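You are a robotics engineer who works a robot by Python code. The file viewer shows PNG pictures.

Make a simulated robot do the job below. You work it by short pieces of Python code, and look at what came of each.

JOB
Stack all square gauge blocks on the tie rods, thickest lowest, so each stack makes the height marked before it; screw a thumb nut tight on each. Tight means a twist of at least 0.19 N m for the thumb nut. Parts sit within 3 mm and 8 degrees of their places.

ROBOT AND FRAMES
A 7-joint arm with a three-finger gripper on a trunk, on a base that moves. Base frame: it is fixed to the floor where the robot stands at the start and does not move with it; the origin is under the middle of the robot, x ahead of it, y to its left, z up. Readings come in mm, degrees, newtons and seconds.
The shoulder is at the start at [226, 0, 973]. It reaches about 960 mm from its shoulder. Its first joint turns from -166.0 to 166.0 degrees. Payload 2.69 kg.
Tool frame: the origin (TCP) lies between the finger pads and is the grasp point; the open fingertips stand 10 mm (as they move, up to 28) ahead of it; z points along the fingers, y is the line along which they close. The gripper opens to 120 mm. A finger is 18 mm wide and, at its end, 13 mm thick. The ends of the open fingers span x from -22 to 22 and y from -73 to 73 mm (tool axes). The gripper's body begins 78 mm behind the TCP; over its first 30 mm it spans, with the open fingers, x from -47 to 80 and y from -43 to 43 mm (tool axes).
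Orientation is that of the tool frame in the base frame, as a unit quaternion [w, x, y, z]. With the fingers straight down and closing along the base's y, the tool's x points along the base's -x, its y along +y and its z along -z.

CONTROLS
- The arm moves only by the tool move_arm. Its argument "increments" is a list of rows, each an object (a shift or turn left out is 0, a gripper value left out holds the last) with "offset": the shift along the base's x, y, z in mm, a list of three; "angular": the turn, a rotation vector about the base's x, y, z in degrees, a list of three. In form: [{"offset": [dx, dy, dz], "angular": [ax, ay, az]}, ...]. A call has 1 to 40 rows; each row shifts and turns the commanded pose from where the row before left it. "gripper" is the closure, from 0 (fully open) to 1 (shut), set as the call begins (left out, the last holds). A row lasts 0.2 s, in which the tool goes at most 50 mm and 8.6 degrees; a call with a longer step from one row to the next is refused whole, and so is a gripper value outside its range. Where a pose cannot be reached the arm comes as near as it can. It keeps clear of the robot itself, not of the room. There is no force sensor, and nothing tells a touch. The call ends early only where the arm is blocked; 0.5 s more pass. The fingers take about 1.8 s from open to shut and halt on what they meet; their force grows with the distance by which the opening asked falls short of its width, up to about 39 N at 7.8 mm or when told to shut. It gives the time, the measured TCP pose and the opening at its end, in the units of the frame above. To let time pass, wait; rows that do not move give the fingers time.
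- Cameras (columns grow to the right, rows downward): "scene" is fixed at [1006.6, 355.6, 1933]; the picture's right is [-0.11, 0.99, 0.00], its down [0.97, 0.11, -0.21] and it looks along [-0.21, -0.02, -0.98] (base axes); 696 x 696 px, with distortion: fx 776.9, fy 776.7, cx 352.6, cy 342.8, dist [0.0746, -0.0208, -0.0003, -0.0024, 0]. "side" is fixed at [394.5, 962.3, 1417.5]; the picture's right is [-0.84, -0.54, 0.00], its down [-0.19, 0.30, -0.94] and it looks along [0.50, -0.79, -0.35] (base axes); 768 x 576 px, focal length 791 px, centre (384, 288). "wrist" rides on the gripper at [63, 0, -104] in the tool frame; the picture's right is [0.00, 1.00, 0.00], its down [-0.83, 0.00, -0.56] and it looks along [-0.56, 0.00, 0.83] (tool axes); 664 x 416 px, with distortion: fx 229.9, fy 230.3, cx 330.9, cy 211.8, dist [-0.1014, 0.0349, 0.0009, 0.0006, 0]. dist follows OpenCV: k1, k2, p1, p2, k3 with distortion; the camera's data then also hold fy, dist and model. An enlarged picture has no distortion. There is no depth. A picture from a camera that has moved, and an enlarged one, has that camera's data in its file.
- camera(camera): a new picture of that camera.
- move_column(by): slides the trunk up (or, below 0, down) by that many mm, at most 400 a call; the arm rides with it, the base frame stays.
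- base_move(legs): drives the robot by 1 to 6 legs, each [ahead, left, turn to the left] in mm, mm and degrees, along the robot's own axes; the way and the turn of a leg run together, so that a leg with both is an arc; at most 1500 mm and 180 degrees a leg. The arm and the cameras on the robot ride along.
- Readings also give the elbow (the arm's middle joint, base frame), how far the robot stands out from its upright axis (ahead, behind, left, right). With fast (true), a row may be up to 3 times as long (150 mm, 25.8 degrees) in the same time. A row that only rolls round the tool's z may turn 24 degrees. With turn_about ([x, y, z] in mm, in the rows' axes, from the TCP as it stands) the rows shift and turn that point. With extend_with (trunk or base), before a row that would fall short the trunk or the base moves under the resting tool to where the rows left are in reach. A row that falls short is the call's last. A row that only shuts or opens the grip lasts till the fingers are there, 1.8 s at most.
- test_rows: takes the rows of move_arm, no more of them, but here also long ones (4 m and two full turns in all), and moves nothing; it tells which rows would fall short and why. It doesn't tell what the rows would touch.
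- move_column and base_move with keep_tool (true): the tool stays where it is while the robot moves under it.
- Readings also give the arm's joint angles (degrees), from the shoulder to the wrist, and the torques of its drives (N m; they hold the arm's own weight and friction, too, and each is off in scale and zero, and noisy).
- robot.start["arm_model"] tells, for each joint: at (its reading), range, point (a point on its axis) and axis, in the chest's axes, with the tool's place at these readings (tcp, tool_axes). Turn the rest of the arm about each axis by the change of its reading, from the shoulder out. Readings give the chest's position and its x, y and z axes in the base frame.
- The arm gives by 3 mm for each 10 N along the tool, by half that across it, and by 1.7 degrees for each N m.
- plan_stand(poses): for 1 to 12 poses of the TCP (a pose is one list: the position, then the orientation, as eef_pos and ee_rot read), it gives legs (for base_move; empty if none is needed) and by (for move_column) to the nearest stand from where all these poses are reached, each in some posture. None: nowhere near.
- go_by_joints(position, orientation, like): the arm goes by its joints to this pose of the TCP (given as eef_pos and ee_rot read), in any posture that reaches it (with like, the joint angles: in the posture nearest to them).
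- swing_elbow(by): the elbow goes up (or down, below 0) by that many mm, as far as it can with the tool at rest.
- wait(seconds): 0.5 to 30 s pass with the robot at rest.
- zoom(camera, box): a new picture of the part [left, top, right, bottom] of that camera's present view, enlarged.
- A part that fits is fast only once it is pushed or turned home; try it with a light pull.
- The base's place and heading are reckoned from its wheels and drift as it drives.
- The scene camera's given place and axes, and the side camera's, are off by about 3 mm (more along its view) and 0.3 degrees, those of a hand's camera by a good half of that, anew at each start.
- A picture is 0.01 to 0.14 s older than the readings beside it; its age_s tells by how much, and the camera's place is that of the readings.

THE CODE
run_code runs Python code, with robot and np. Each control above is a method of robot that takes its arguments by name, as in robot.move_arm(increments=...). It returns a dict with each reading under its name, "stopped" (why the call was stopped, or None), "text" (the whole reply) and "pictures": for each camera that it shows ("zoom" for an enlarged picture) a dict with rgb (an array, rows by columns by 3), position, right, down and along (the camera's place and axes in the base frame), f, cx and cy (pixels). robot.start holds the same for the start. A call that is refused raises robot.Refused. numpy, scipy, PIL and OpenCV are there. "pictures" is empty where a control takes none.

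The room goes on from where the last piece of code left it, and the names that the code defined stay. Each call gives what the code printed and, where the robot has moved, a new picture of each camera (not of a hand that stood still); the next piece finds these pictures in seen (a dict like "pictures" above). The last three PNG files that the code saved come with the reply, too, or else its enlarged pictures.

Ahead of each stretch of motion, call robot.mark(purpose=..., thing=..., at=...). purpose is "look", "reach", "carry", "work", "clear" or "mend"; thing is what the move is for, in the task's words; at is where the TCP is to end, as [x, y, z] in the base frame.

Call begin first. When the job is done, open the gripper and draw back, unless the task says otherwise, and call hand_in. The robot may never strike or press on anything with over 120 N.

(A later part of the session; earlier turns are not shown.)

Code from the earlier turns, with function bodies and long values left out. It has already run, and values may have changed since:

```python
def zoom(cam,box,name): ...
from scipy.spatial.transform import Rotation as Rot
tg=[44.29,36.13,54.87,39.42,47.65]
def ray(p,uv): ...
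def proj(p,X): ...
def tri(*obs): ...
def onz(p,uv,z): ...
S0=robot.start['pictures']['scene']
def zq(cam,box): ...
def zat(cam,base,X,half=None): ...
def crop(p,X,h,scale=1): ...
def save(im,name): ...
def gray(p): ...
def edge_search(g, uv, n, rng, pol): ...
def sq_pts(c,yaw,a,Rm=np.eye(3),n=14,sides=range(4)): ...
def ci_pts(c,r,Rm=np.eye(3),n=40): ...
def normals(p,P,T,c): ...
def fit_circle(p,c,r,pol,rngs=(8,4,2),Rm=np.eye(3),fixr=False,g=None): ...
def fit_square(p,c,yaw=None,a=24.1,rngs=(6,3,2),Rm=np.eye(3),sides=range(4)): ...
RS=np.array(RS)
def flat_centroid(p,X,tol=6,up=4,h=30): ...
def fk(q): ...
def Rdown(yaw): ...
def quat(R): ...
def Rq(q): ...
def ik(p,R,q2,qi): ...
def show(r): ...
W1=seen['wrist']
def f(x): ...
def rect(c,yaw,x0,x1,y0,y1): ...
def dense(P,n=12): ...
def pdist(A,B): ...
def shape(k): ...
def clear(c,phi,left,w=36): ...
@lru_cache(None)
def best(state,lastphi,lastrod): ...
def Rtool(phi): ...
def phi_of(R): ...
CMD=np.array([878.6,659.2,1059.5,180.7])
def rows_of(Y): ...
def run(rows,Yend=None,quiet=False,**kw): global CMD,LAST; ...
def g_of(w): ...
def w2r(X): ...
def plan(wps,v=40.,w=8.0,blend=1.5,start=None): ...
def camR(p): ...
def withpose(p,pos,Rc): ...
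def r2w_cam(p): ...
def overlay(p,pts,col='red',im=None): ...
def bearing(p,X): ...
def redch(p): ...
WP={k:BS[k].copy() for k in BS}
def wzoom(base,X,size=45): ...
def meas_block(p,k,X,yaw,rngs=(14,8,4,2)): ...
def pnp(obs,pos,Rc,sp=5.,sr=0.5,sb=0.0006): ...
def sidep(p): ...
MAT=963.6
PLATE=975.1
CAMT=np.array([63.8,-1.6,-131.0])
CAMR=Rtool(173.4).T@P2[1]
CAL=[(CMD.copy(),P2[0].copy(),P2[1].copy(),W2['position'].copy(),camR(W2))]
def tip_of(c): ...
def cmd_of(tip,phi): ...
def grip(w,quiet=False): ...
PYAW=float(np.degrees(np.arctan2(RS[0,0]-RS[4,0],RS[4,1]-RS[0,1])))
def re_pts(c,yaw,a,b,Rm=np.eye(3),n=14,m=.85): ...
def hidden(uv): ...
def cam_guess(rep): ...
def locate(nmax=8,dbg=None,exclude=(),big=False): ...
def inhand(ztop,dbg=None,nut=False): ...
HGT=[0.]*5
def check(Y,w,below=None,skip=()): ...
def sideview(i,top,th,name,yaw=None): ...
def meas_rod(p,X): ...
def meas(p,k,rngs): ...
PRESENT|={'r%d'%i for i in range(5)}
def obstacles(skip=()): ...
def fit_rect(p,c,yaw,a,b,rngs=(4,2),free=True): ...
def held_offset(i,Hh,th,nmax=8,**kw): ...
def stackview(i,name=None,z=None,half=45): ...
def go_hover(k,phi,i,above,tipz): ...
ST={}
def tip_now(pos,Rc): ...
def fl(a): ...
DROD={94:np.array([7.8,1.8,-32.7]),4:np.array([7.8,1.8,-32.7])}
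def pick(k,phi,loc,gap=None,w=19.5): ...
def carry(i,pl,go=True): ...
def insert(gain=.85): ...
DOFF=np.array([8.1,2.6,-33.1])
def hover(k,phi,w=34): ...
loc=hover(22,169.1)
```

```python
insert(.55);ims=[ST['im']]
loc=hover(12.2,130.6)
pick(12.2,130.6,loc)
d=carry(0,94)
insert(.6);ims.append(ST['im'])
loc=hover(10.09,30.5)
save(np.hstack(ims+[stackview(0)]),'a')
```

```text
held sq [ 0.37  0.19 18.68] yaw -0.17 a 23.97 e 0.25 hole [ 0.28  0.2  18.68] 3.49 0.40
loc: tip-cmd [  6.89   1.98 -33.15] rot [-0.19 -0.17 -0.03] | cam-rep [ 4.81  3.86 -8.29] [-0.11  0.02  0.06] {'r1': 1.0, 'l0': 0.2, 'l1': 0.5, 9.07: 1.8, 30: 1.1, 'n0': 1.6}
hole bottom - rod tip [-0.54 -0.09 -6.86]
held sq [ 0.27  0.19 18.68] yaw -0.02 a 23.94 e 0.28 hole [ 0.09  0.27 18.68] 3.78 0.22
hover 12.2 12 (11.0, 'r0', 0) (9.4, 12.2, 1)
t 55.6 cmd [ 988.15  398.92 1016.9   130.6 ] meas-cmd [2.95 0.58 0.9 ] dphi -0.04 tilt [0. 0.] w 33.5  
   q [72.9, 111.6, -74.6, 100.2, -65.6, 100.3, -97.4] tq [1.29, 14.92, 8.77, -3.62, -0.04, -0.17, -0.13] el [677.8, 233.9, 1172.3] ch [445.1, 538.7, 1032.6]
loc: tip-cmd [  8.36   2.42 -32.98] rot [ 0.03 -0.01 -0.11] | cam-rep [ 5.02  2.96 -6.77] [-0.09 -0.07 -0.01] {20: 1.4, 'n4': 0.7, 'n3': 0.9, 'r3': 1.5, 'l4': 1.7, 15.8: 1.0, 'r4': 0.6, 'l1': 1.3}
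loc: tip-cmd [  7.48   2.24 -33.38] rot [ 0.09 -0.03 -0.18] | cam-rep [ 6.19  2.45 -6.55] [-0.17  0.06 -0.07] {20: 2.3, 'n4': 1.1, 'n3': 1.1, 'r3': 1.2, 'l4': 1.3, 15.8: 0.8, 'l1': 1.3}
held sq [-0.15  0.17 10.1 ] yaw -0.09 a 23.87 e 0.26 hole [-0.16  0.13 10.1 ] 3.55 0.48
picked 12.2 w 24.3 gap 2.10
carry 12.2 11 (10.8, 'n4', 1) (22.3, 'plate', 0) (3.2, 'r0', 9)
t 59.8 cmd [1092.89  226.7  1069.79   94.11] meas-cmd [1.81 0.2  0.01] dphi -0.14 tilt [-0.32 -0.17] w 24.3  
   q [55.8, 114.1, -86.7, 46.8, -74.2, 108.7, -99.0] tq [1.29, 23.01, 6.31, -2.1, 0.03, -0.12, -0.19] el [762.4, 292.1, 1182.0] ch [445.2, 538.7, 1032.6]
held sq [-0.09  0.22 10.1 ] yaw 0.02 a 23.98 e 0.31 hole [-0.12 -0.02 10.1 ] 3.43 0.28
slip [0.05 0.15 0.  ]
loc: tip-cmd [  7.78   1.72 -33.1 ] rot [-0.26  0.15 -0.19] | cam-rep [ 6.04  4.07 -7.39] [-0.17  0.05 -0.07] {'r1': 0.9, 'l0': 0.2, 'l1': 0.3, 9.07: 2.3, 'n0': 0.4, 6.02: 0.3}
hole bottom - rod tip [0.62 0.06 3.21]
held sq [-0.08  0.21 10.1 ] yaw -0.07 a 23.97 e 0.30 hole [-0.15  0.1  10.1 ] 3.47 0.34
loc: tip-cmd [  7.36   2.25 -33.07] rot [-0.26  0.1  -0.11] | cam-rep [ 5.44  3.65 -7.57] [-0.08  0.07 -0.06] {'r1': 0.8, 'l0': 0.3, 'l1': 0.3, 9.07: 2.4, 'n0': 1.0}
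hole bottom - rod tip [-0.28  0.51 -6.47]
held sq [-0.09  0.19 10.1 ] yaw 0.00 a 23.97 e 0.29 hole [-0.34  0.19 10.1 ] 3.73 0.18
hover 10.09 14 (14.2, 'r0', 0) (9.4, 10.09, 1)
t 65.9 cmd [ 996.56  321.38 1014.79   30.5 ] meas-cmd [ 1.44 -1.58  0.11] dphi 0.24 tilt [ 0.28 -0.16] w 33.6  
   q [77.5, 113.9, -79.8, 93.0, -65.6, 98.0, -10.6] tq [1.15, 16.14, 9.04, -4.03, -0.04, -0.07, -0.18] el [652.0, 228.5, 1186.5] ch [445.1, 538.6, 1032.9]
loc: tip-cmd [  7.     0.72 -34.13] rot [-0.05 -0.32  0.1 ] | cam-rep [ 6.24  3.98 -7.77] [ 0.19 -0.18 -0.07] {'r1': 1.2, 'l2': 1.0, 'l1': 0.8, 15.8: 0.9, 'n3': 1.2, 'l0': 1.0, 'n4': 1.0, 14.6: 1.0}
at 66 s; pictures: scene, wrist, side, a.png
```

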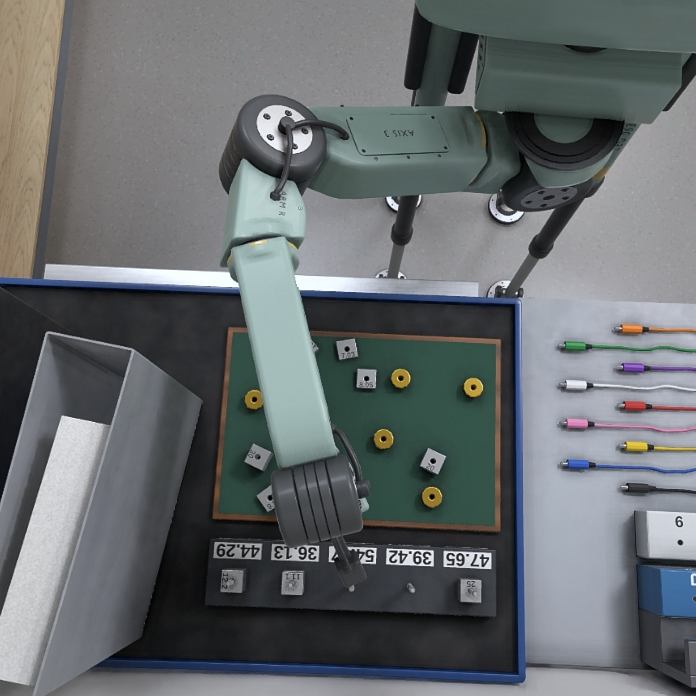

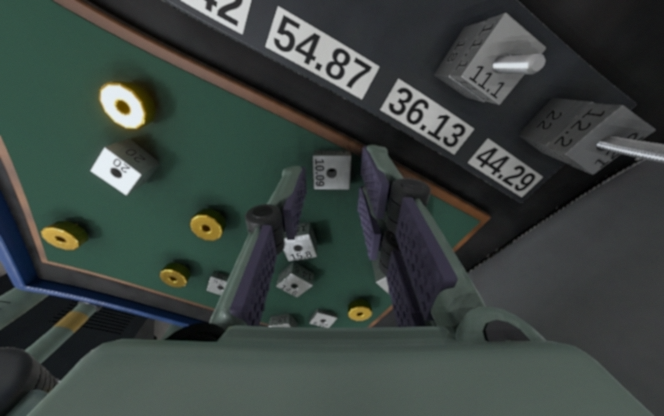

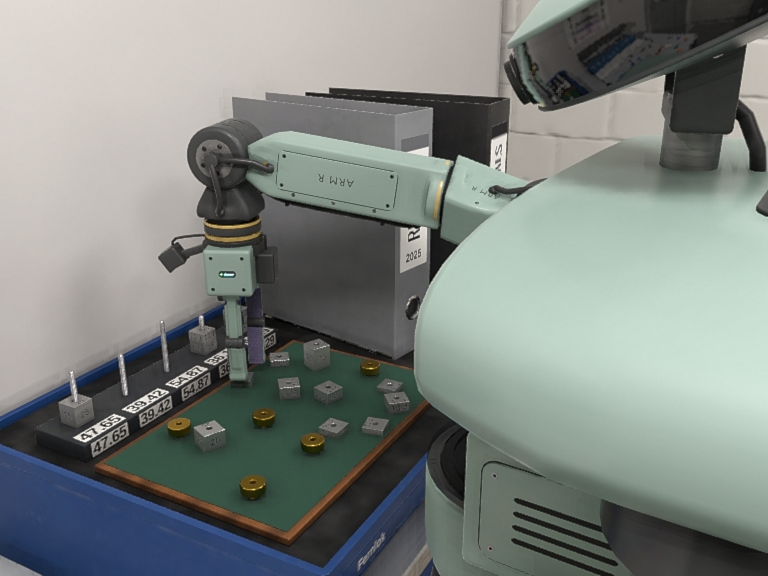

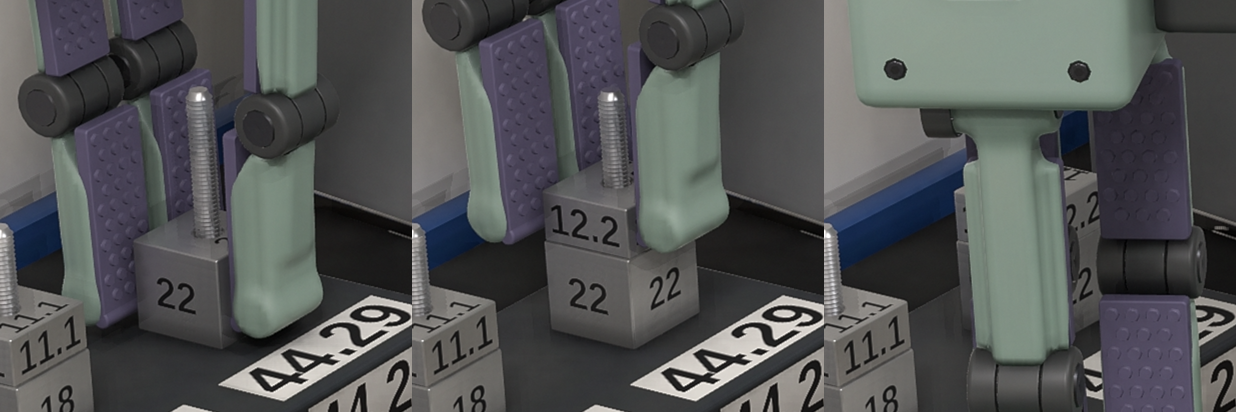

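```python
tip,Rt=tip_now(*loc[:2])
p=sidep(zq('side',[140,210,268,306]))
pts=[tip+Rt@[x,y,z] for x in (80,90) for y in (-14,14) for z in (-120,-130,-140,-150)]
ps=zq('scene',[300,540,416,656])
save(np.hstack([np.array(overlay(p,pts))[:,:500],np.array(overlay(ps,pts))[:576]]),'a')
w1=r2w_cam(W1);w1['position']=w1['position']+[-1,-2,-4]
X,e=tri((S0,(620,489)),(w1,(370,157)));print('desk',X,e)
for uv in [(300,269),(370,270)]: print(onz(w1,uv,X[2]-5))
for uv in [(540,664),(630,669)]: print(onz(S0,uv,X[2]-5))
```

```text
desk [938.03 717.2  844.16] [1.45, 1.45]
[1175.61  603.21  839.16]
[1177.11  744.8   839.16]
[1173.24  620.92  839.16]
[1164.96  736.64  839.16]
at 66 s; pictures: a.png
```

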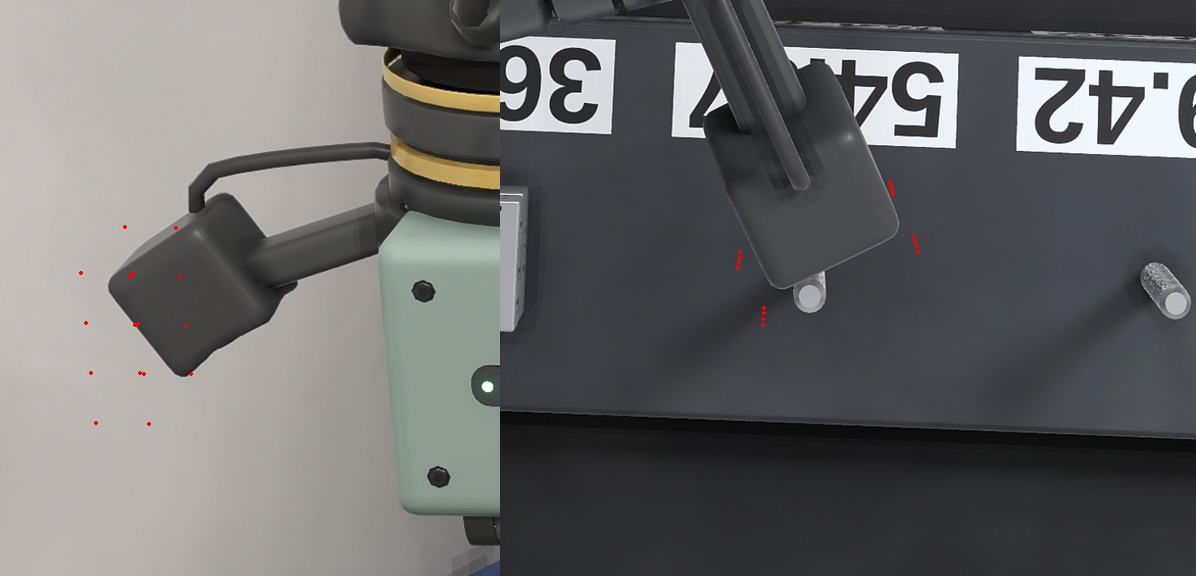

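```python
import inspect
def check(Y,w,below=None,skip=()):
    O=obstacles(skip);best_=(1e9,None,None)
    Yd=np.vstack([np.linspace(Y[i],Y[i+1],5) for i in range(len(Y)-1)])
    for n,c in enumerate(Yd):
        tp=tip_of(c);Rt=Rtool(c[3])[:2,:2]
        boxes=[(-22,22,w/2,w/2+14,0),(-9,9,-w/2-14,-w/2,0),(-22,22,w/2,w/2+20,35),(-9,9,-w/2-20,-w/2,35),(-47,88,-45,45,90)]+([(-12.5,12.5,-12.5,12.5,-below)] if below is not None else [])
        for k,P,zt in O:
            q=(P-tp[:2])@Rt
            for x0,x1,y0,y1,dz in boxes:
                d=np.hypot(np.maximum(np.maximum(x0-q[:,0],q[:,0]-x1),0),np.maximum(np.maximum(y0-q[:,1],q[:,1]-y1),0)).min()
                d=np.hypot(d,max(0,tp[2]+dz-zt))
                if d<best_[0]: best_=(round(float(d),1),k,n//5)
        cam=np.array([tp[:2]+Rt@a for a in [(86,13),(86,-13),(-47,20),(-47,-20),(32,43),(32,-43),(-32,43),(-32,-43)]])
        for q in cam:
            db=np.hypot(max(0,893-q[0]),q[1]-(154-(max(q[0],893)-893)*.091)) if q[1]>154-(max(q[0],893)-893)*.091 or q[0]<893 else -1
            dw=1187-(q[1]-431)*.072-q[0]
            for d,k in ((db,'binder'),(dw,'wall')):
                if d<best_[0]: best_=(round(float(d),1),k,n//5)
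    return best_
DROD[4]=np.array([6.8,1.4,-33.2])
pick(10.09,30.5,loc)
d=carry(0,4)
save(sideview(0,ST['top'],10.09,None)[100:440,120:480],'b')
```

```text
loc: tip-cmd [  7.31   1.51 -33.33] rot [-0.14 -0.34  0.12] | cam-rep [ 6.49  4.18 -6.98] [ 0.05 -0.01 -0.06] {'r1': 0.4, 'l2': 1.4, 'l1': 0.7, 15.8: 0.9, 'n3': 1.2, 'n4': 0.5, 'l0': 0.9}
held sq [-0.61  0.1   6.8 ] yaw -0.02 a 23.99 e 0.06 hole [-0.97  0.11  6.8 ] 3.68 0.21
picked 10.09 w 23.9 gap 3.29
carry 10.09 10 (11.2, 'plate', 1) (12.9, 'wall', 5) (4.1, 'r0', 8)
t 70.0 cmd [1094.25  226.79 1071.88    4.11] meas-cmd [ 0.15  0.11 -0.28] dphi 0.02 tilt [-0.    0.11] w 23.9  
   q [55.9, 115.9, -90.5, 46.8, -70.1, 107.1, -9.6] tq [0.72, 22.37, 6.23, -2.95, -0.12, -0.24, -0.16] el [758.8, 293.2, 1189.4] ch [445.1, 538.6, 1032.9]
held sq [-0.26  0.21  6.8 ] yaw 0.01 a 23.30 e 0.27 hole [-0.75  0.18  6.8 ] 3.72 0.24
slip [ 0.22 -0.07  0.  ]
loc: tip-cmd [  5.5    2.62 -32.89] rot [ 0.11 -0.2  -0.07] | cam-rep [ 6.14  4.86 -6.08] [-0.12 -0.16 -0.02] {'l1': 1.0, 'r2': 0.7, 30: 0.2, 'l2': 0.7, 'r3': 0.7, 'n0': 2.1, 'l3': 1.0, 'n3': 1.5, 6.02: 0.8}
hole bottom - rod tip [-1.07  1.32  4.31]
at 70 s; pictures: scene, wrist, side, b.png
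```

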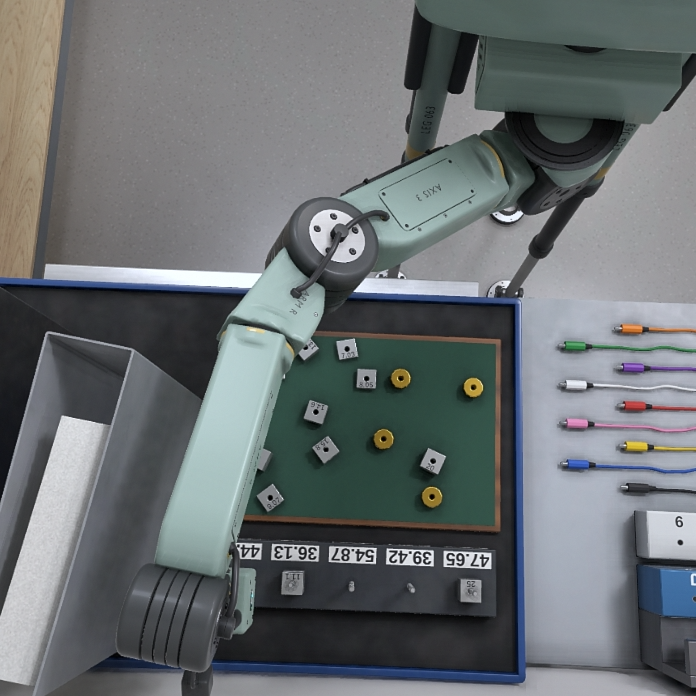

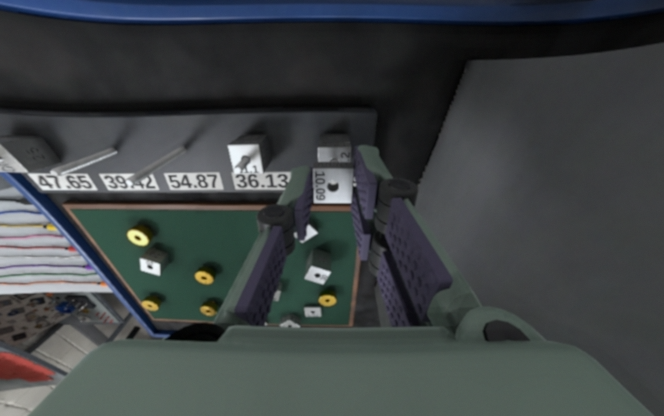

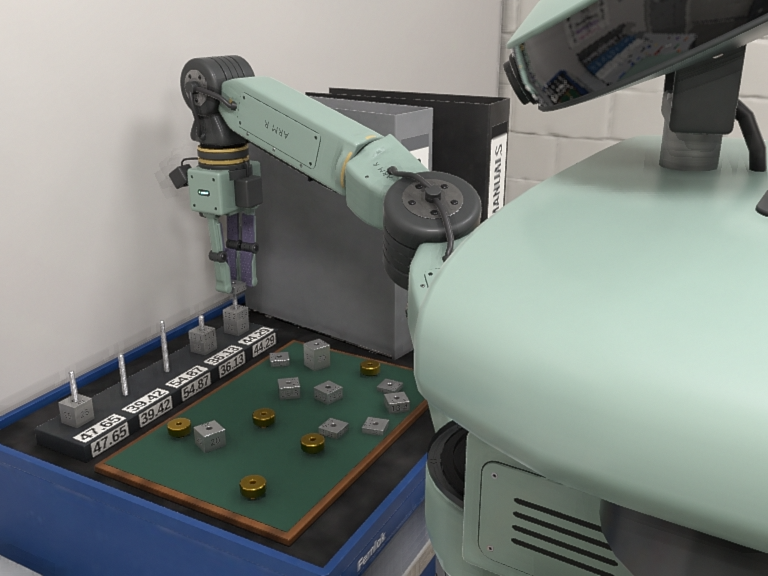

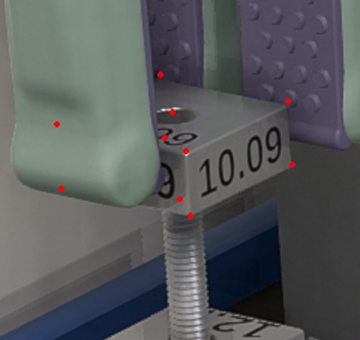

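```python
insert(.72);ims=[ST['im']]
loc=hover(30,-19.4)
save(np.hstack(ims+[stackview(0)]),'a')
```

```text
held sq [-0.25  0.21  6.8 ] yaw 0.05 a 23.29 e 0.27 hole [-0.89  0.2   6.8 ] 3.74 0.17
loc: tip-cmd [  6.58   2.59 -32.89] rot [ 0.12 -0.23  0.  ] | cam-rep [ 6.6   4.14 -5.56] [ 0.1  -0.22  0.01] {'r1': 0.4, 'l1': 0.3, 'r2': 0.6, 30: 0.6, 'l2': 0.7, 'r3': 0.6, 'n0': 1.7, 'l3': 0.9}
hole bottom - rod tip [ 0.64  0.34 -6.51]
held sq [-0.25  0.2   6.8 ] yaw 0.05 a 23.28 e 0.25 hole [-0.85  0.16  6.8 ] 3.76 0.23
hover 30 9 (14.6, 'r0', 0) (9.4, 30, 1)
t 75.1 cmd [ 949.77  233.07 1034.7   -19.4 ] meas-cmd [ 0.33 -0.37  1.5 ] dphi -0.05 tilt [0.04 0.23] w 33.8  
   q [86.9, 112.2, -76.1, 89.5, -67.1, 102.9, 28.2] tq [0.44, 16.17, 7.99, -3.08, 0.01, -0.01, -0.12] el [599.3, 211.7, 1177.3] ch [445.1, 538.7, 1032.6]
loc: tip-cmd [  8.59   3.8  -30.84] rot [-0.55  0.16  0.75] | cam-rep [12.    8.27 -5.14] [-0.51  0.12  0.88] {9.07: 0.5, 13.4: 0.3, 'n3': 7.3, 'l2': 0.4, 7.03: 0.8, 20: 0.3, 'n4': 1.9}
at 75 s; pictures: scene, wrist, side, a.png
```

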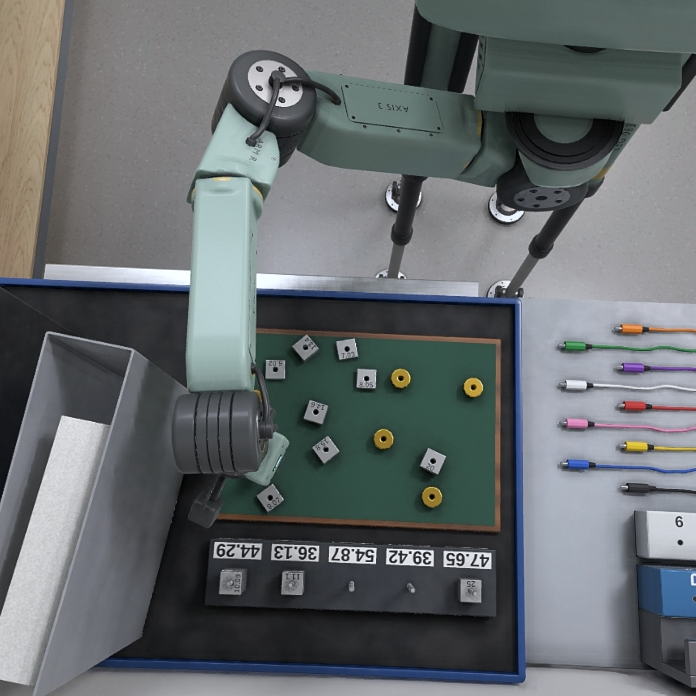

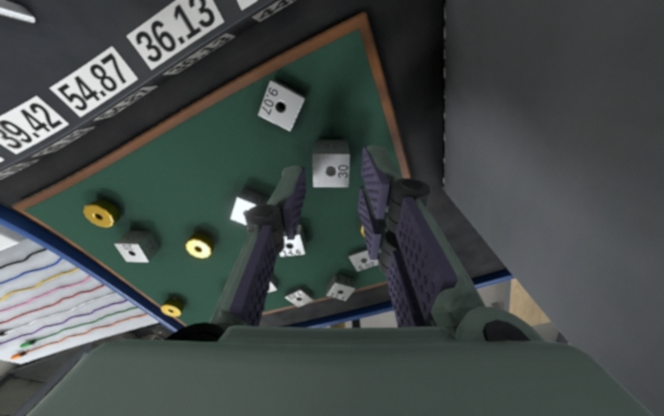

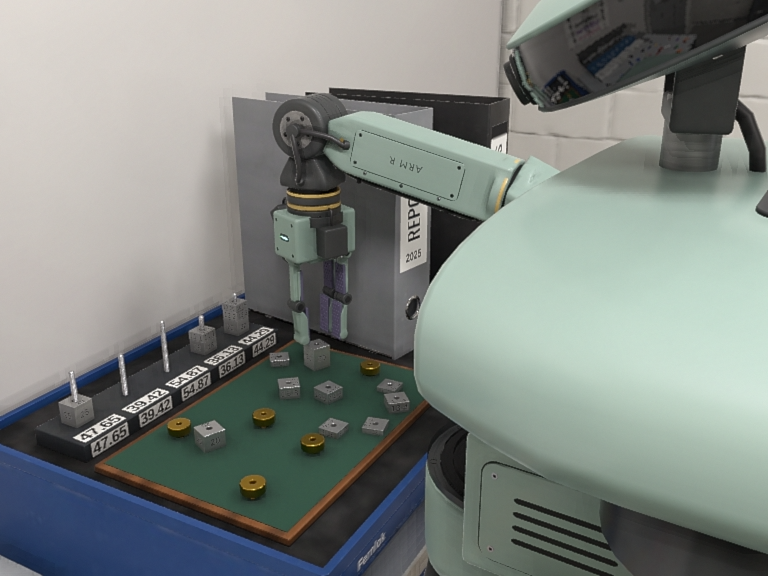

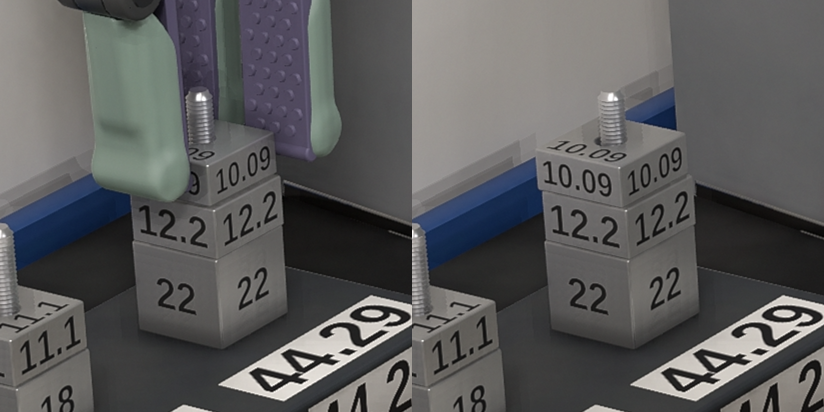

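```python
CAL.pop()
def fit_rep():
    A=[];b=[]
    for c,p,R,rp,rR in CAL:
        Rt=Rtool(c[3]);q=rp-[1000,380,1130]
        A.append(np.hstack([np.eye(3),Rt[:,:2],np.array([[q[0],-q[1],0,0],[q[1],q[0],0,0],[0,0,q[0],q[1]]])/100]));b.append(p-rp)
    A=np.vstack(A);b=np.concatenate(b);x=np.linalg.solve(A.T@A+np.diag([0,0,0,.5,.5,1,1,1,1]),A.T@b)
    return x,(b-A@x).reshape(-1,3)
XR,res=fit_rep();print(XR,res.std(0))
RR=np.array([np.degrees(Rot.from_matrix(R@rR.T).as_rotvec()) for c,p,R,rp,rR in CAL]);print(RR.mean(0),RR.std(0))
def cam_guess(rep):
    Rt=Rtool(CMD[3]);q=rep['position']-[1000,380,1130]
    A=np.hstack([np.eye(3),Rt[:,:2],np.array([[q[0],-q[1],0,0],[q[1],q[0],0,0],[0,0,q[0],q[1]]])/100])
    return rep['position']+A@XR,Rot.from_rotvec(np.radians(RR.mean(0))).as_matrix()@camR(rep)
def locate(nmax=8,dbg=None,exclude=(),big=False,also=()):
    base=robot.camera(camera='wrist')['pictures']['wrist']
    pos,Rc=cam_guess(base)
    U,_,Vt=np.linalg.svd(Rc);Rc=U@Vt
    pos0,Rc0=pos.copy(),Rc.copy();g=withpose(base,pos,Rc)
    ks=[k for k in PRESENT if k not in exclude and (WP[k]-pos)@Rc[:,2]>40 and np.linalg.norm(bearing(g,WP[k]))<1.45 and (k in also or not hidden(proj(g,WP[k])[0]))]
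    ks=sorted(ks,key=lambda k:np.linalg.norm(WP[k]-pos)*(1+.3*np.linalg.norm(bearing(g,WP[k]))))[:nmax]
    T={k:wzoom(g,WP[k],70 if str(k)[0]=='l' else 45) for k in ks}
    for it,rngs in enumerate([(16,8,4,2) if big else (9,4,2),(6,3,2),(4,2)]):
        O={};tiles=[]
        for k in ks:
            p=withpose(T[k],pos,Rc);c,e,ok,pts=meas(p,k,rngs)
            ok=ok and np.linalg.norm(bearing(p,c)-bearing(p,WP[k]))*np.linalg.norm(WP[k]-pos)/(1+(bearing(p,c)**2).sum())<(3 if it==0 else 1.2)
            if ok:O[k]=bearing(p,c)
            if dbg and it==2:
                q=dict(p);q['rgb']=np.array(overlay(p,pts,'red' if ok else 'blue'));tiles.append(crop(q,c,200,.75))
        if O: pos,Rc,res=pnp(O,pos0,Rc0,sp=.6,sr=.12,sb=.0009)
        else: res={}
    if dbg:
        while len(tiles)%4: tiles.append(tiles[0]*0)
        save(np.vstack([np.hstack(tiles[i:i+4]) for i in range(0,len(tiles),4)]),dbg)
    Rt=Rc@CAMR.T;tip=pos-Rt@CAMT
    print('loc: tip-cmd',tip-CMD[:3],'rot',np.degrees(Rot.from_matrix(Rt@Rtool(CMD[3]).T).as_rotvec()),'| vs prior',pos-pos0,'n',len(res),'worst',max(res.values()) if res else None)
    if len(res)>=4: CAL.append((CMD.copy(),pos.copy(),Rc.copy(),base['position'].copy(),camR(base)))
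    return pos,Rc,base
loc=locate(also=(30,),nmax=8,dbg='a')
```

```text
[ 6.51  3.32 -6.91  0.37 -0.92 -0.24 -0.21  0.12  0.17] [0.5  0.34 0.67]
[-0.02 -0.02 -0.01] [0.11 0.11 0.06]
loc: tip-cmd [  5.44   2.   -32.19] rot [ 0.06 -0.19 -0.17] | vs prior [ 0.95 -0.4   0.87] n 8 worst 1.1
at 75 s; pictures: a.png
```

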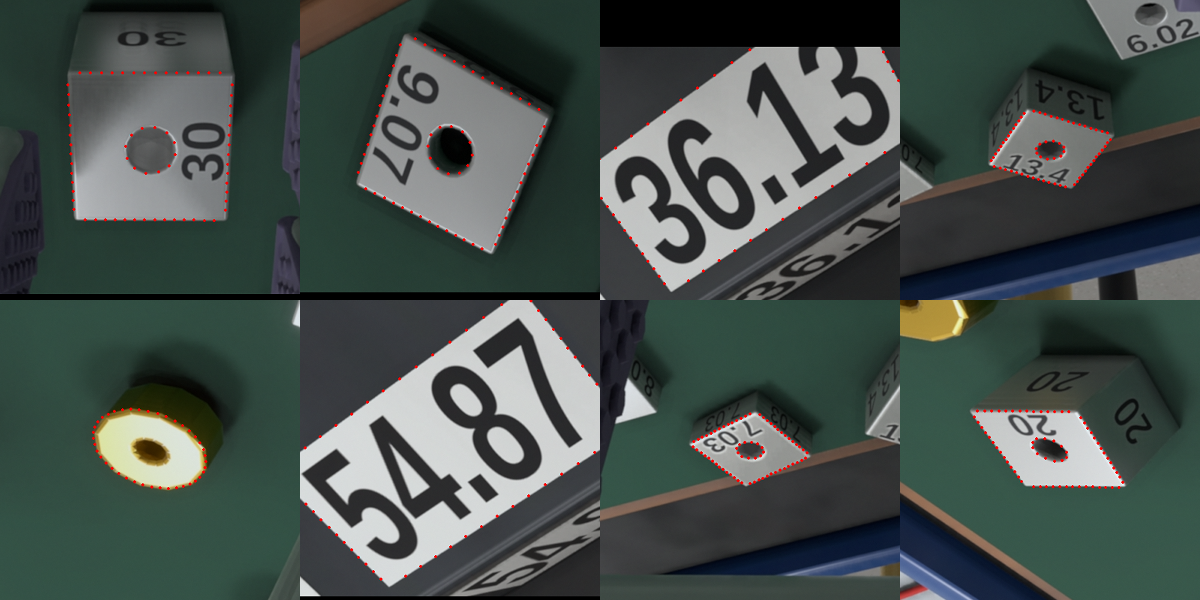

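```python
def fit_cmd():
    A=[];b=[]
    for c,p,R,rp,rR in CAL:
        A.append(cmdA(c));b.append(tip_now(p,R)[0]-c[:3])
    A=np.vstack(A);b=np.concatenate(b);x=np.linalg.solve(A.T@A+np.diag([0,0,0,.3,.3,.5,.5,.5,.5]),A.T@b)
    return x,(b-A@x).reshape(-1,3)
def cmdA(c):
    Rt=Rtool(c[3]);q=np.array(c[:3])-[1000,380,1030]
    return np.hstack([np.eye(3),Rt[:,:2],np.array([[q[0],-q[1],0,0],[q[1],q[0],0,0],[0,0,q[0],q[1]]])/100])
XC,res=fit_cmd();print(XC,res.std(0))
def cmd_of(tip,phi):
    c=np.r_[np.array(tip)-DOFF,phi];return np.r_[np.array(tip)-cmdA(c)@XC,phi]
def tip_of(c): return np.array(c[:3])+cmdA(c)@XC
def hover(k,phi,w=34):
    global XC,XR
    XC,_=fit_cmd();XR,_=fit_rep()
    i=ST['i'];zt=WP[k][2]
    goal=cmd_of([WP[k][0],WP[k][1],zt+8],phi);zc=RS[i][2]+12-DOFF[2]
    u=goal[:2]-CMD[:2];u/=np.linalg.norm(u);u=u+[-1,0];u/=np.linalg.norm(u)
    for up in (0,8,16,24,32):
        Y=plan([np.r_[CMD[:2],zc+up*.5,CMD[3],30],np.r_[CMD[:2]+42*u,zc+up*.5,CMD[3]+np.clip(phi-CMD[3],-7,7)],np.r_[goal[:2],max(goal[2]+16,MAT+38-DOFF[2])+up,phi],np.r_[goal,16]],v=42)
        n0=int(np.argmax(np.linalg.norm(Y[:,:2]-Y[0,:2],axis=1)>2))
        c1=check(Y[n0:-2],w);c2=check(Y[-3:],w)
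        if c1[0]>9: break
    print('hover',k,len(Y),c1,c2);assert c1[0]>7 and c2[0]>3.5
    t=robot.test_rows(increments=rows_of(Y))['text'];assert t.startswith('every row'),t
    robot.mark(purpose='reach',thing=('thumb nut' if isinstance(k,str) else 'gauge block %g'%k),at=fl(np.r_[goal[:2],MAT+3-DOFF[2]]))
    r=run(rows_of(Y));assert not r['stopped']
    return locate(nmax=8,also=(k,))
def carry(i,pl):
    k=ST['k'];bel=k-ST['ht'];phi=PYAW+pl-4
    hov=cmd_of(RS[i]+[0,0,bel+4]-np.r_[(Rtool(phi)@ST['H'])[:2],0],phi)
    u=CMD[:2]-hov[:2];u/=np.linalg.norm(u);u=u+[-1,0];u/=np.linalg.norm(u)
    for up in (0,8,16,24,32):
        lift=max(34+up,0)
        Y=plan([np.r_[CMD[:2],CMD[2]+lift,CMD[3],25],np.r_[hov[:2]+42*u,hov[2]+14+up*.5,phi+np.clip(CMD[3]-phi,-7,7)],np.r_[hov[:2],hov[2]+14+up*.5,phi,30],np.r_[hov,10]],v=42)
        c1=check(Y[2:],24,bel,skip=('r%d'%i,));c0=check(Y[:3],24,bel,skip=('r%d'%i,'plate'))
        if c1[0]>9 : break
    print('carry',k,len(Y),c0,c1,check(Y,24,bel))
    assert c1[0]>7 and c0[0]>3
    t=robot.test_rows(increments=rows_of(Y))['text'];assert t.startswith('every row'),t
    robot.mark(purpose='carry',thing='gauge block %g onto the %.2f tie rod'%(k,tg[i]),at=fl(hov-[0,0,RS[i][2]+4-PLATE-HGT[i],0]))
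    r=run(rows_of(Y));assert not r['stopped']
    Hh,hy=inhand(ST['ht']);ST['H']=Hh
    d,top=held_offset(i,Hh,k,nmax=10);ST.update(i=i,d=d,top=top,pl=pl)
    return d
pick(30,-19.4,loc,gap=5)
d=carry(2,4)
insert(.65);ims=[ST['im']]
loc=hover(20,-19.6)
save(np.hstack(ims+[stackview(2)]),'a')
```

```text
[  7.19   2.48 -32.97  -0.72   0.36  -0.08  -0.05   0.15  -0.  ] [0.43 0.55 0.55]
loc: tip-cmd [  6.23   2.86 -32.82] rot [ 0.11 -0.07 -0.16] | vs prior [-0.42 -0.3   0.18] n 5 worst 1.0
held sq [-0.39  0.35 25.63] yaw -0.17 a 23.67 e 0.28 hole [-0.54  0.21 25.63] 3.75 0.30
picked 30 w 24.1 gap 4.37
carry 30 11 (11.1, 9.07, 0) (14.8, 'wall', 6) (4.0, 'r2', 9)
t 79.9 cmd [1084.39  361.67 1083.18    4.11] meas-cmd [-0.59  0.43  0.42] dphi 0.24 tilt [-0.01  0.23] w 24.1  
   q [56.9, 115.9, -80.0, 68.0, -68.5, 107.9, 13.4] tq [0.9, 20.52, 7.72, -3.02, -0.06, -0.11, -0.08] el [754.6, 288.8, 1197.3] ch [445.2, 538.7, 1032.6]
held sq [-0.04  0.04 25.63] yaw -0.13 a 23.71 e 0.33 hole [-0.53  0.22 25.63] 3.69 0.18
loc: tip-cmd [  6.39   3.49 -33.35] rot [ 0.1  -0.15  0.08] | vs prior [-0.48  1.22  0.07] n 9 worst 0.9
hole bottom - rod tip [-0.02  1.46  3.49]
held sq [-0.18  0.04 25.63] yaw -0.12 a 23.74 e 0.32 hole [-0.56  0.25 25.63] 3.72 0.21
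loc: tip-cmd [  6.59   2.74 -32.94] rot [ 0.1  -0.15  0.04] | vs prior [ 0.05  0.16 -0.41] n 7 worst 0.7
hole bottom - rod tip [ 0.17 -0.21 -6.09]
held sq [-0.06  0.02 25.63] yaw -0.04 a 23.71 e 0.22 hole [-0.1   0.07 25.63] 3.63 0.32
hover 20 11 (12.8, 'r2', 0) (9.4, 20, 1)
t 86.0 cmd [ 932.83  443.14 1024.66  -19.6 ] meas-cmd [-0.93  0.36 -0.56] dphi 0.15 tilt [ 0.23 -0.04] w 33.9  
   q [78.0, 114.0, -69.3, 112.6, -59.9, 98.0, 61.3] tq [0.38, 12.96, 8.13, -4.01, 0.0, -0.09, -0.22] el [649.1, 229.5, 1192.8] ch [445.1, 538.7, 1032.8]
loc: tip-cmd [  5.8    2.94 -34.35] rot [-0.15 -0.3   0.05] | vs prior [ 0.11  0.18 -0.29] n 8 worst 2.6
at 86 s; pictures: scene, wrist, side, a.png
```

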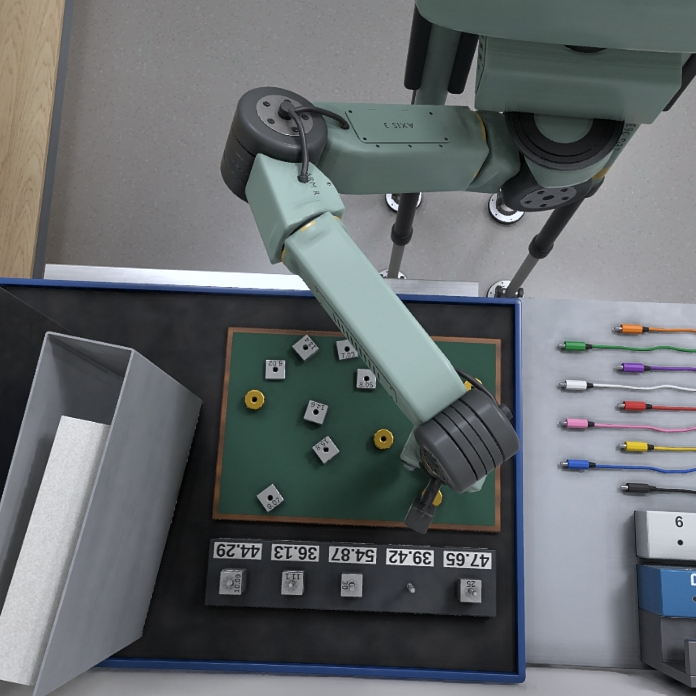

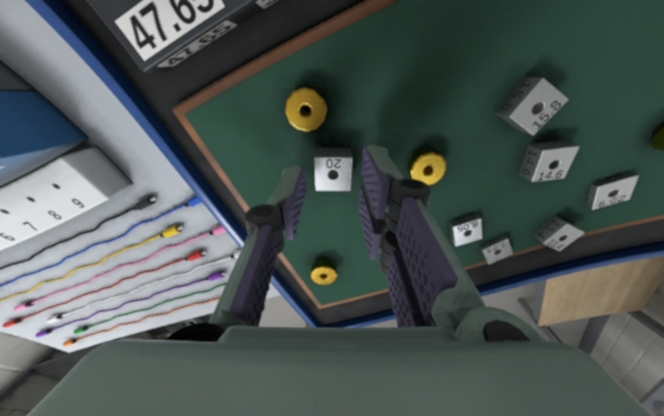

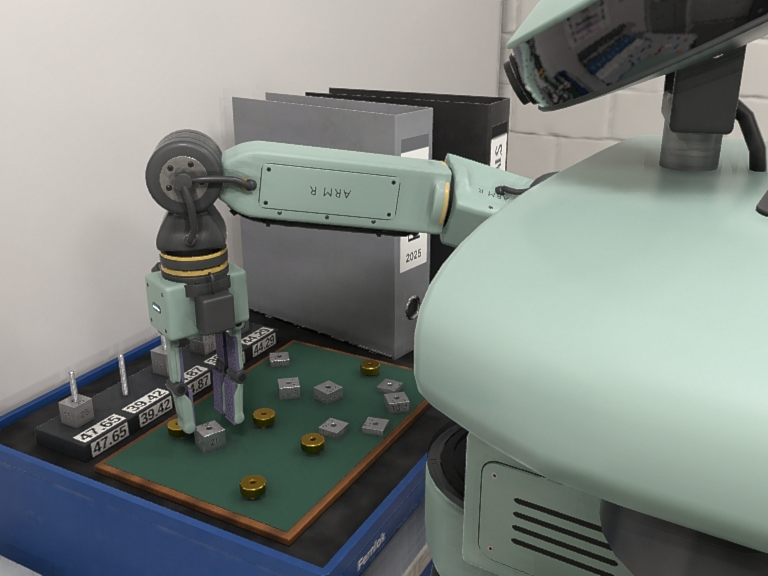

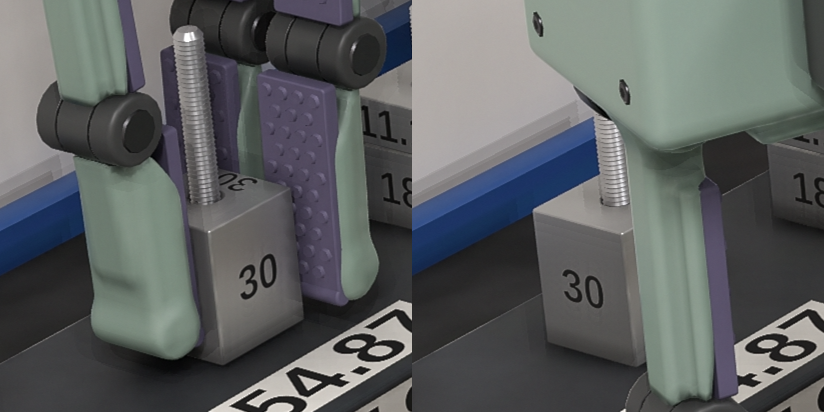

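```python
pick(20,-19.6,loc)
d=carry(3,4)
insert(.65);ims=[ST['im']]
loc=hover(13.4,-43.5)
save(np.hstack(ims+[stackview(3)]),'a')
```

```text
loc: tip-cmd [  6.04   4.37 -34.32] rot [-0.13 -0.19 -0.37] | vs prior [ 0.56 -0.04 -0.81] n 6 worst 1.7
held sq [ 0.47  0.18 16.48] yaw -0.05 a 23.20 e 0.15 hole [ 0.5   0.28 16.48] 3.75 0.30
picked 20 w 24.1 gap 3.52
carry 20 10 (13.1, 'n4', 1) (15.8, 'wall', 5) (4.0, 'r3', 8)
t 90.5 cmd [1078.5   428.92 1066.96    4.11] meas-cmd [ 1.2  -0.42  0.84] dphi 0.13 tilt [-0.    0.11] w 24.1  
   q [54.7, 113.9, -77.4, 76.4, -68.6, 106.8, 24.1] tq [0.98, 18.89, 8.59, -2.82, -0.06, -0.03, -0.16] el [764.4, 296.3, 1186.8] ch [445.2, 538.7, 1032.8]
held sq [ 0.88  0.02 16.48] yaw -0.05 a 23.84 e 0.07 hole [ 0.48  0.3  16.48] 3.73 0.30
loc: tip-cmd [  7.23   2.28 -33.23] rot [ 0.17 -0.23  0.1 ] | vs prior [-0.01  0.1  -0.54] n 9 worst 0.7
hole bottom - rod tip [ 0.79 -0.11  3.69]
held sq [ 0.84  0.04 16.48] yaw -0.04 a 23.93 e 0.05 hole [ 0.5   0.3  16.48] 3.73 0.32
loc: tip-cmd [  6.82   3.08 -32.49] rot [ 0.14 -0.14  0.07] | vs prior [-0.34  0.2   0.32] n 6 worst 0.8
hole bottom - rod tip [-0.12  0.77 -5.75]
held sq [ 0.96  0.08 16.48] yaw -0.13 a 23.61 e 0.25 hole [ 0.63  0.25 16.48] 3.73 0.17
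hover 13.4 14 (14.0, 'r3', 0) (9.4, 13.4, 1)
t 97.0 cmd [ 809.06  271.2  1018.42  -43.5 ] meas-cmd [-0.06  0.7  -0.02] dphi -0.04 tilt [-0.06  0.15] w 33.8  
   q [108.6, 106.2, -64.0, 117.1, -62.8, 104.4, 60.0] tq [1.13, 13.92, 8.26, -3.49, 0.09, -0.06, -0.12] el [470.4, 204.3, 1145.5] ch [445.1, 538.7, 1033.0]
loc: tip-cmd [  5.54   3.78 -34.23] rot [ 0.06 -0.01 -0.18] | vs prior [ 0.24  0.17 -0.51] n 8 worst 1.1
at 97 s; pictures: scene, wrist, side, a.png
```

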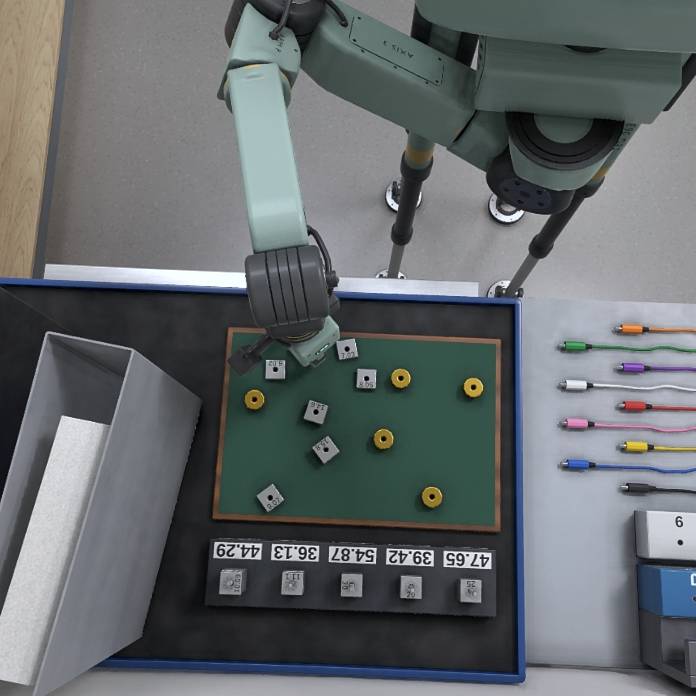

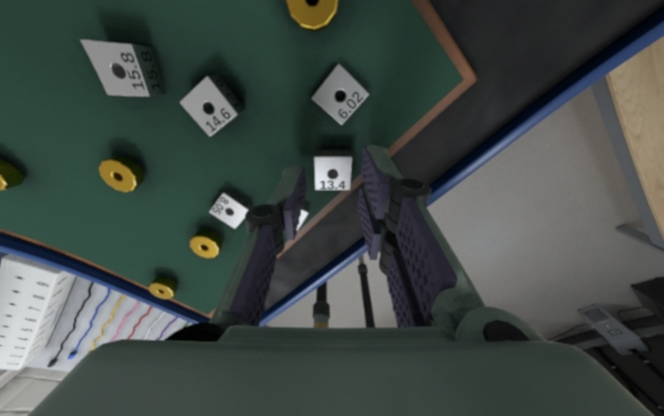

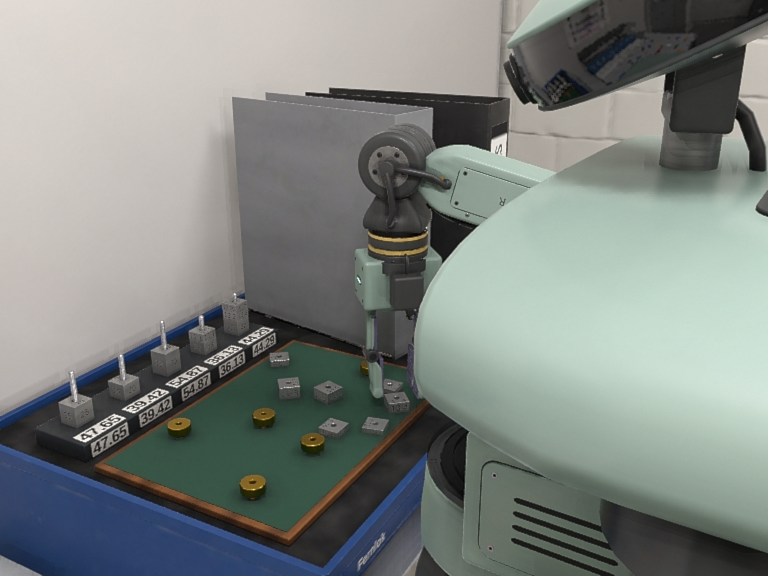

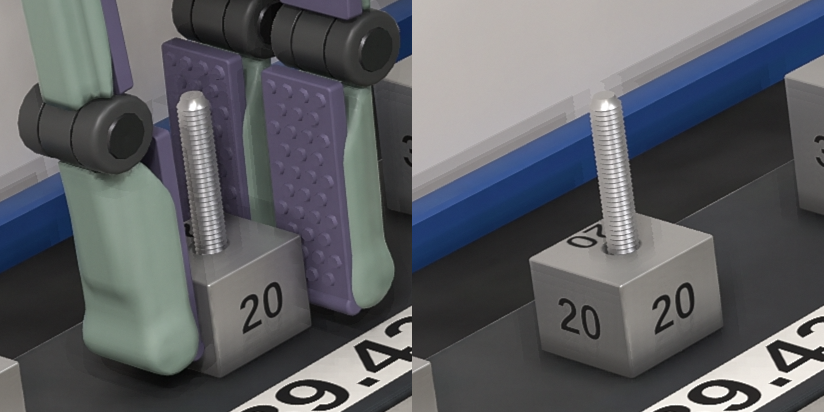

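```python
def inhand(ztop,dbg=None):
    p=zq('wrist',[277,155,388,224]);F=np.diag([1.,-1,-1])
    p=withpose(p,F@CAMT,F@CAMR)
    c2,r2,e2=fit_circle(p,np.array([0,0,ztop],float),3.5,-1,rngs=(16,8,4,2))
    c,yw,a,e=fit_square(p,c2,0,a=23.9,rngs=(6,3,2));c2,r2,e2=fit_circle(p,c,3.5,-1,rngs=(3,2))
    print('held sq',c[:2],'yaw %.2f a %.2f'%(yw,a),'hole',c2[:2],'%.2f'%r2)
    if dbg: overlay(p,np.vstack([sq_pts(c,yw,a)[0],ci_pts(c2,r2,n=16)[0]])).save(dbg+'.png')
    return F@(c+c2)/2,yw
pick(13.4,-43.5,loc)
d=carry(3,4)
insert(.65);ims=[ST['im']]
loc=hover(7.03,16.9)
save(np.hstack(ims+[stackview(3)]),'a')
```

```text
loc: tip-cmd [  5.74   3.54 -33.81] rot [-0.04  0.11 -0.16] | vs prior [-0.29 -0.22 -0.41] n 6 worst 1.0
held sq [-0.59  0.12] yaw -0.11 a 23.18 hole [-0.59  0.2 ] 3.82
picked 13.4 w 23.6 gap 2.92
carry 13.4 14 (9.1, 6.02, 0) (14.7, 'wall', 9) (4.0, 'r3', 12)
t 102.0 cmd [1079.51  428.84 1066.37    4.11] meas-cmd [ 3.39 -0.64 -0.17] dphi 0.02 tilt [ 0.01 -0.23] w 18.7  
   q [54.4, 113.7, -77.4, 76.4, -69.2, 106.9, 24.3] tq [1.39, 18.49, 7.95, -2.64, -0.06, -0.15, -0.11] el [762.6, 295.1, 1185.6] ch [444.5, 536.7, 1033.0]
held sq [1.38 1.91] yaw -0.37 a 24.01 hole [1.56 2.07] 3.58
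loc: tip-cmd [  7.62   2.23 -33.96] rot [-0.18 -0.23 -0.  ] | vs prior [-0.84  0.53  0.66] n 10 worst 1.1
hole bottom - rod tip [3.05 1.51 2.98]
Traceback (most recent call last):
  File "code41", line 12, in <module>
    insert(.65);ims=[ST['im']]
    ~~~~~~^^^^^
  File "code31", line 3, in insert
    k,i,d=ST['k'],ST['i'],ST['d'];assert np.linalg.norm(d[:2])<3 and 1.5<d[2]<8,d
                                         ^^^^^^^^^^^^^^^^^^^^^^^^^^^^^^^^^^^^^^
AssertionError: [3.05 1.51 2.98]
at 102 s; pictures: scene, wrist, side, 582_zoom.png, 583_zoom.png, 584_zoom.png
```

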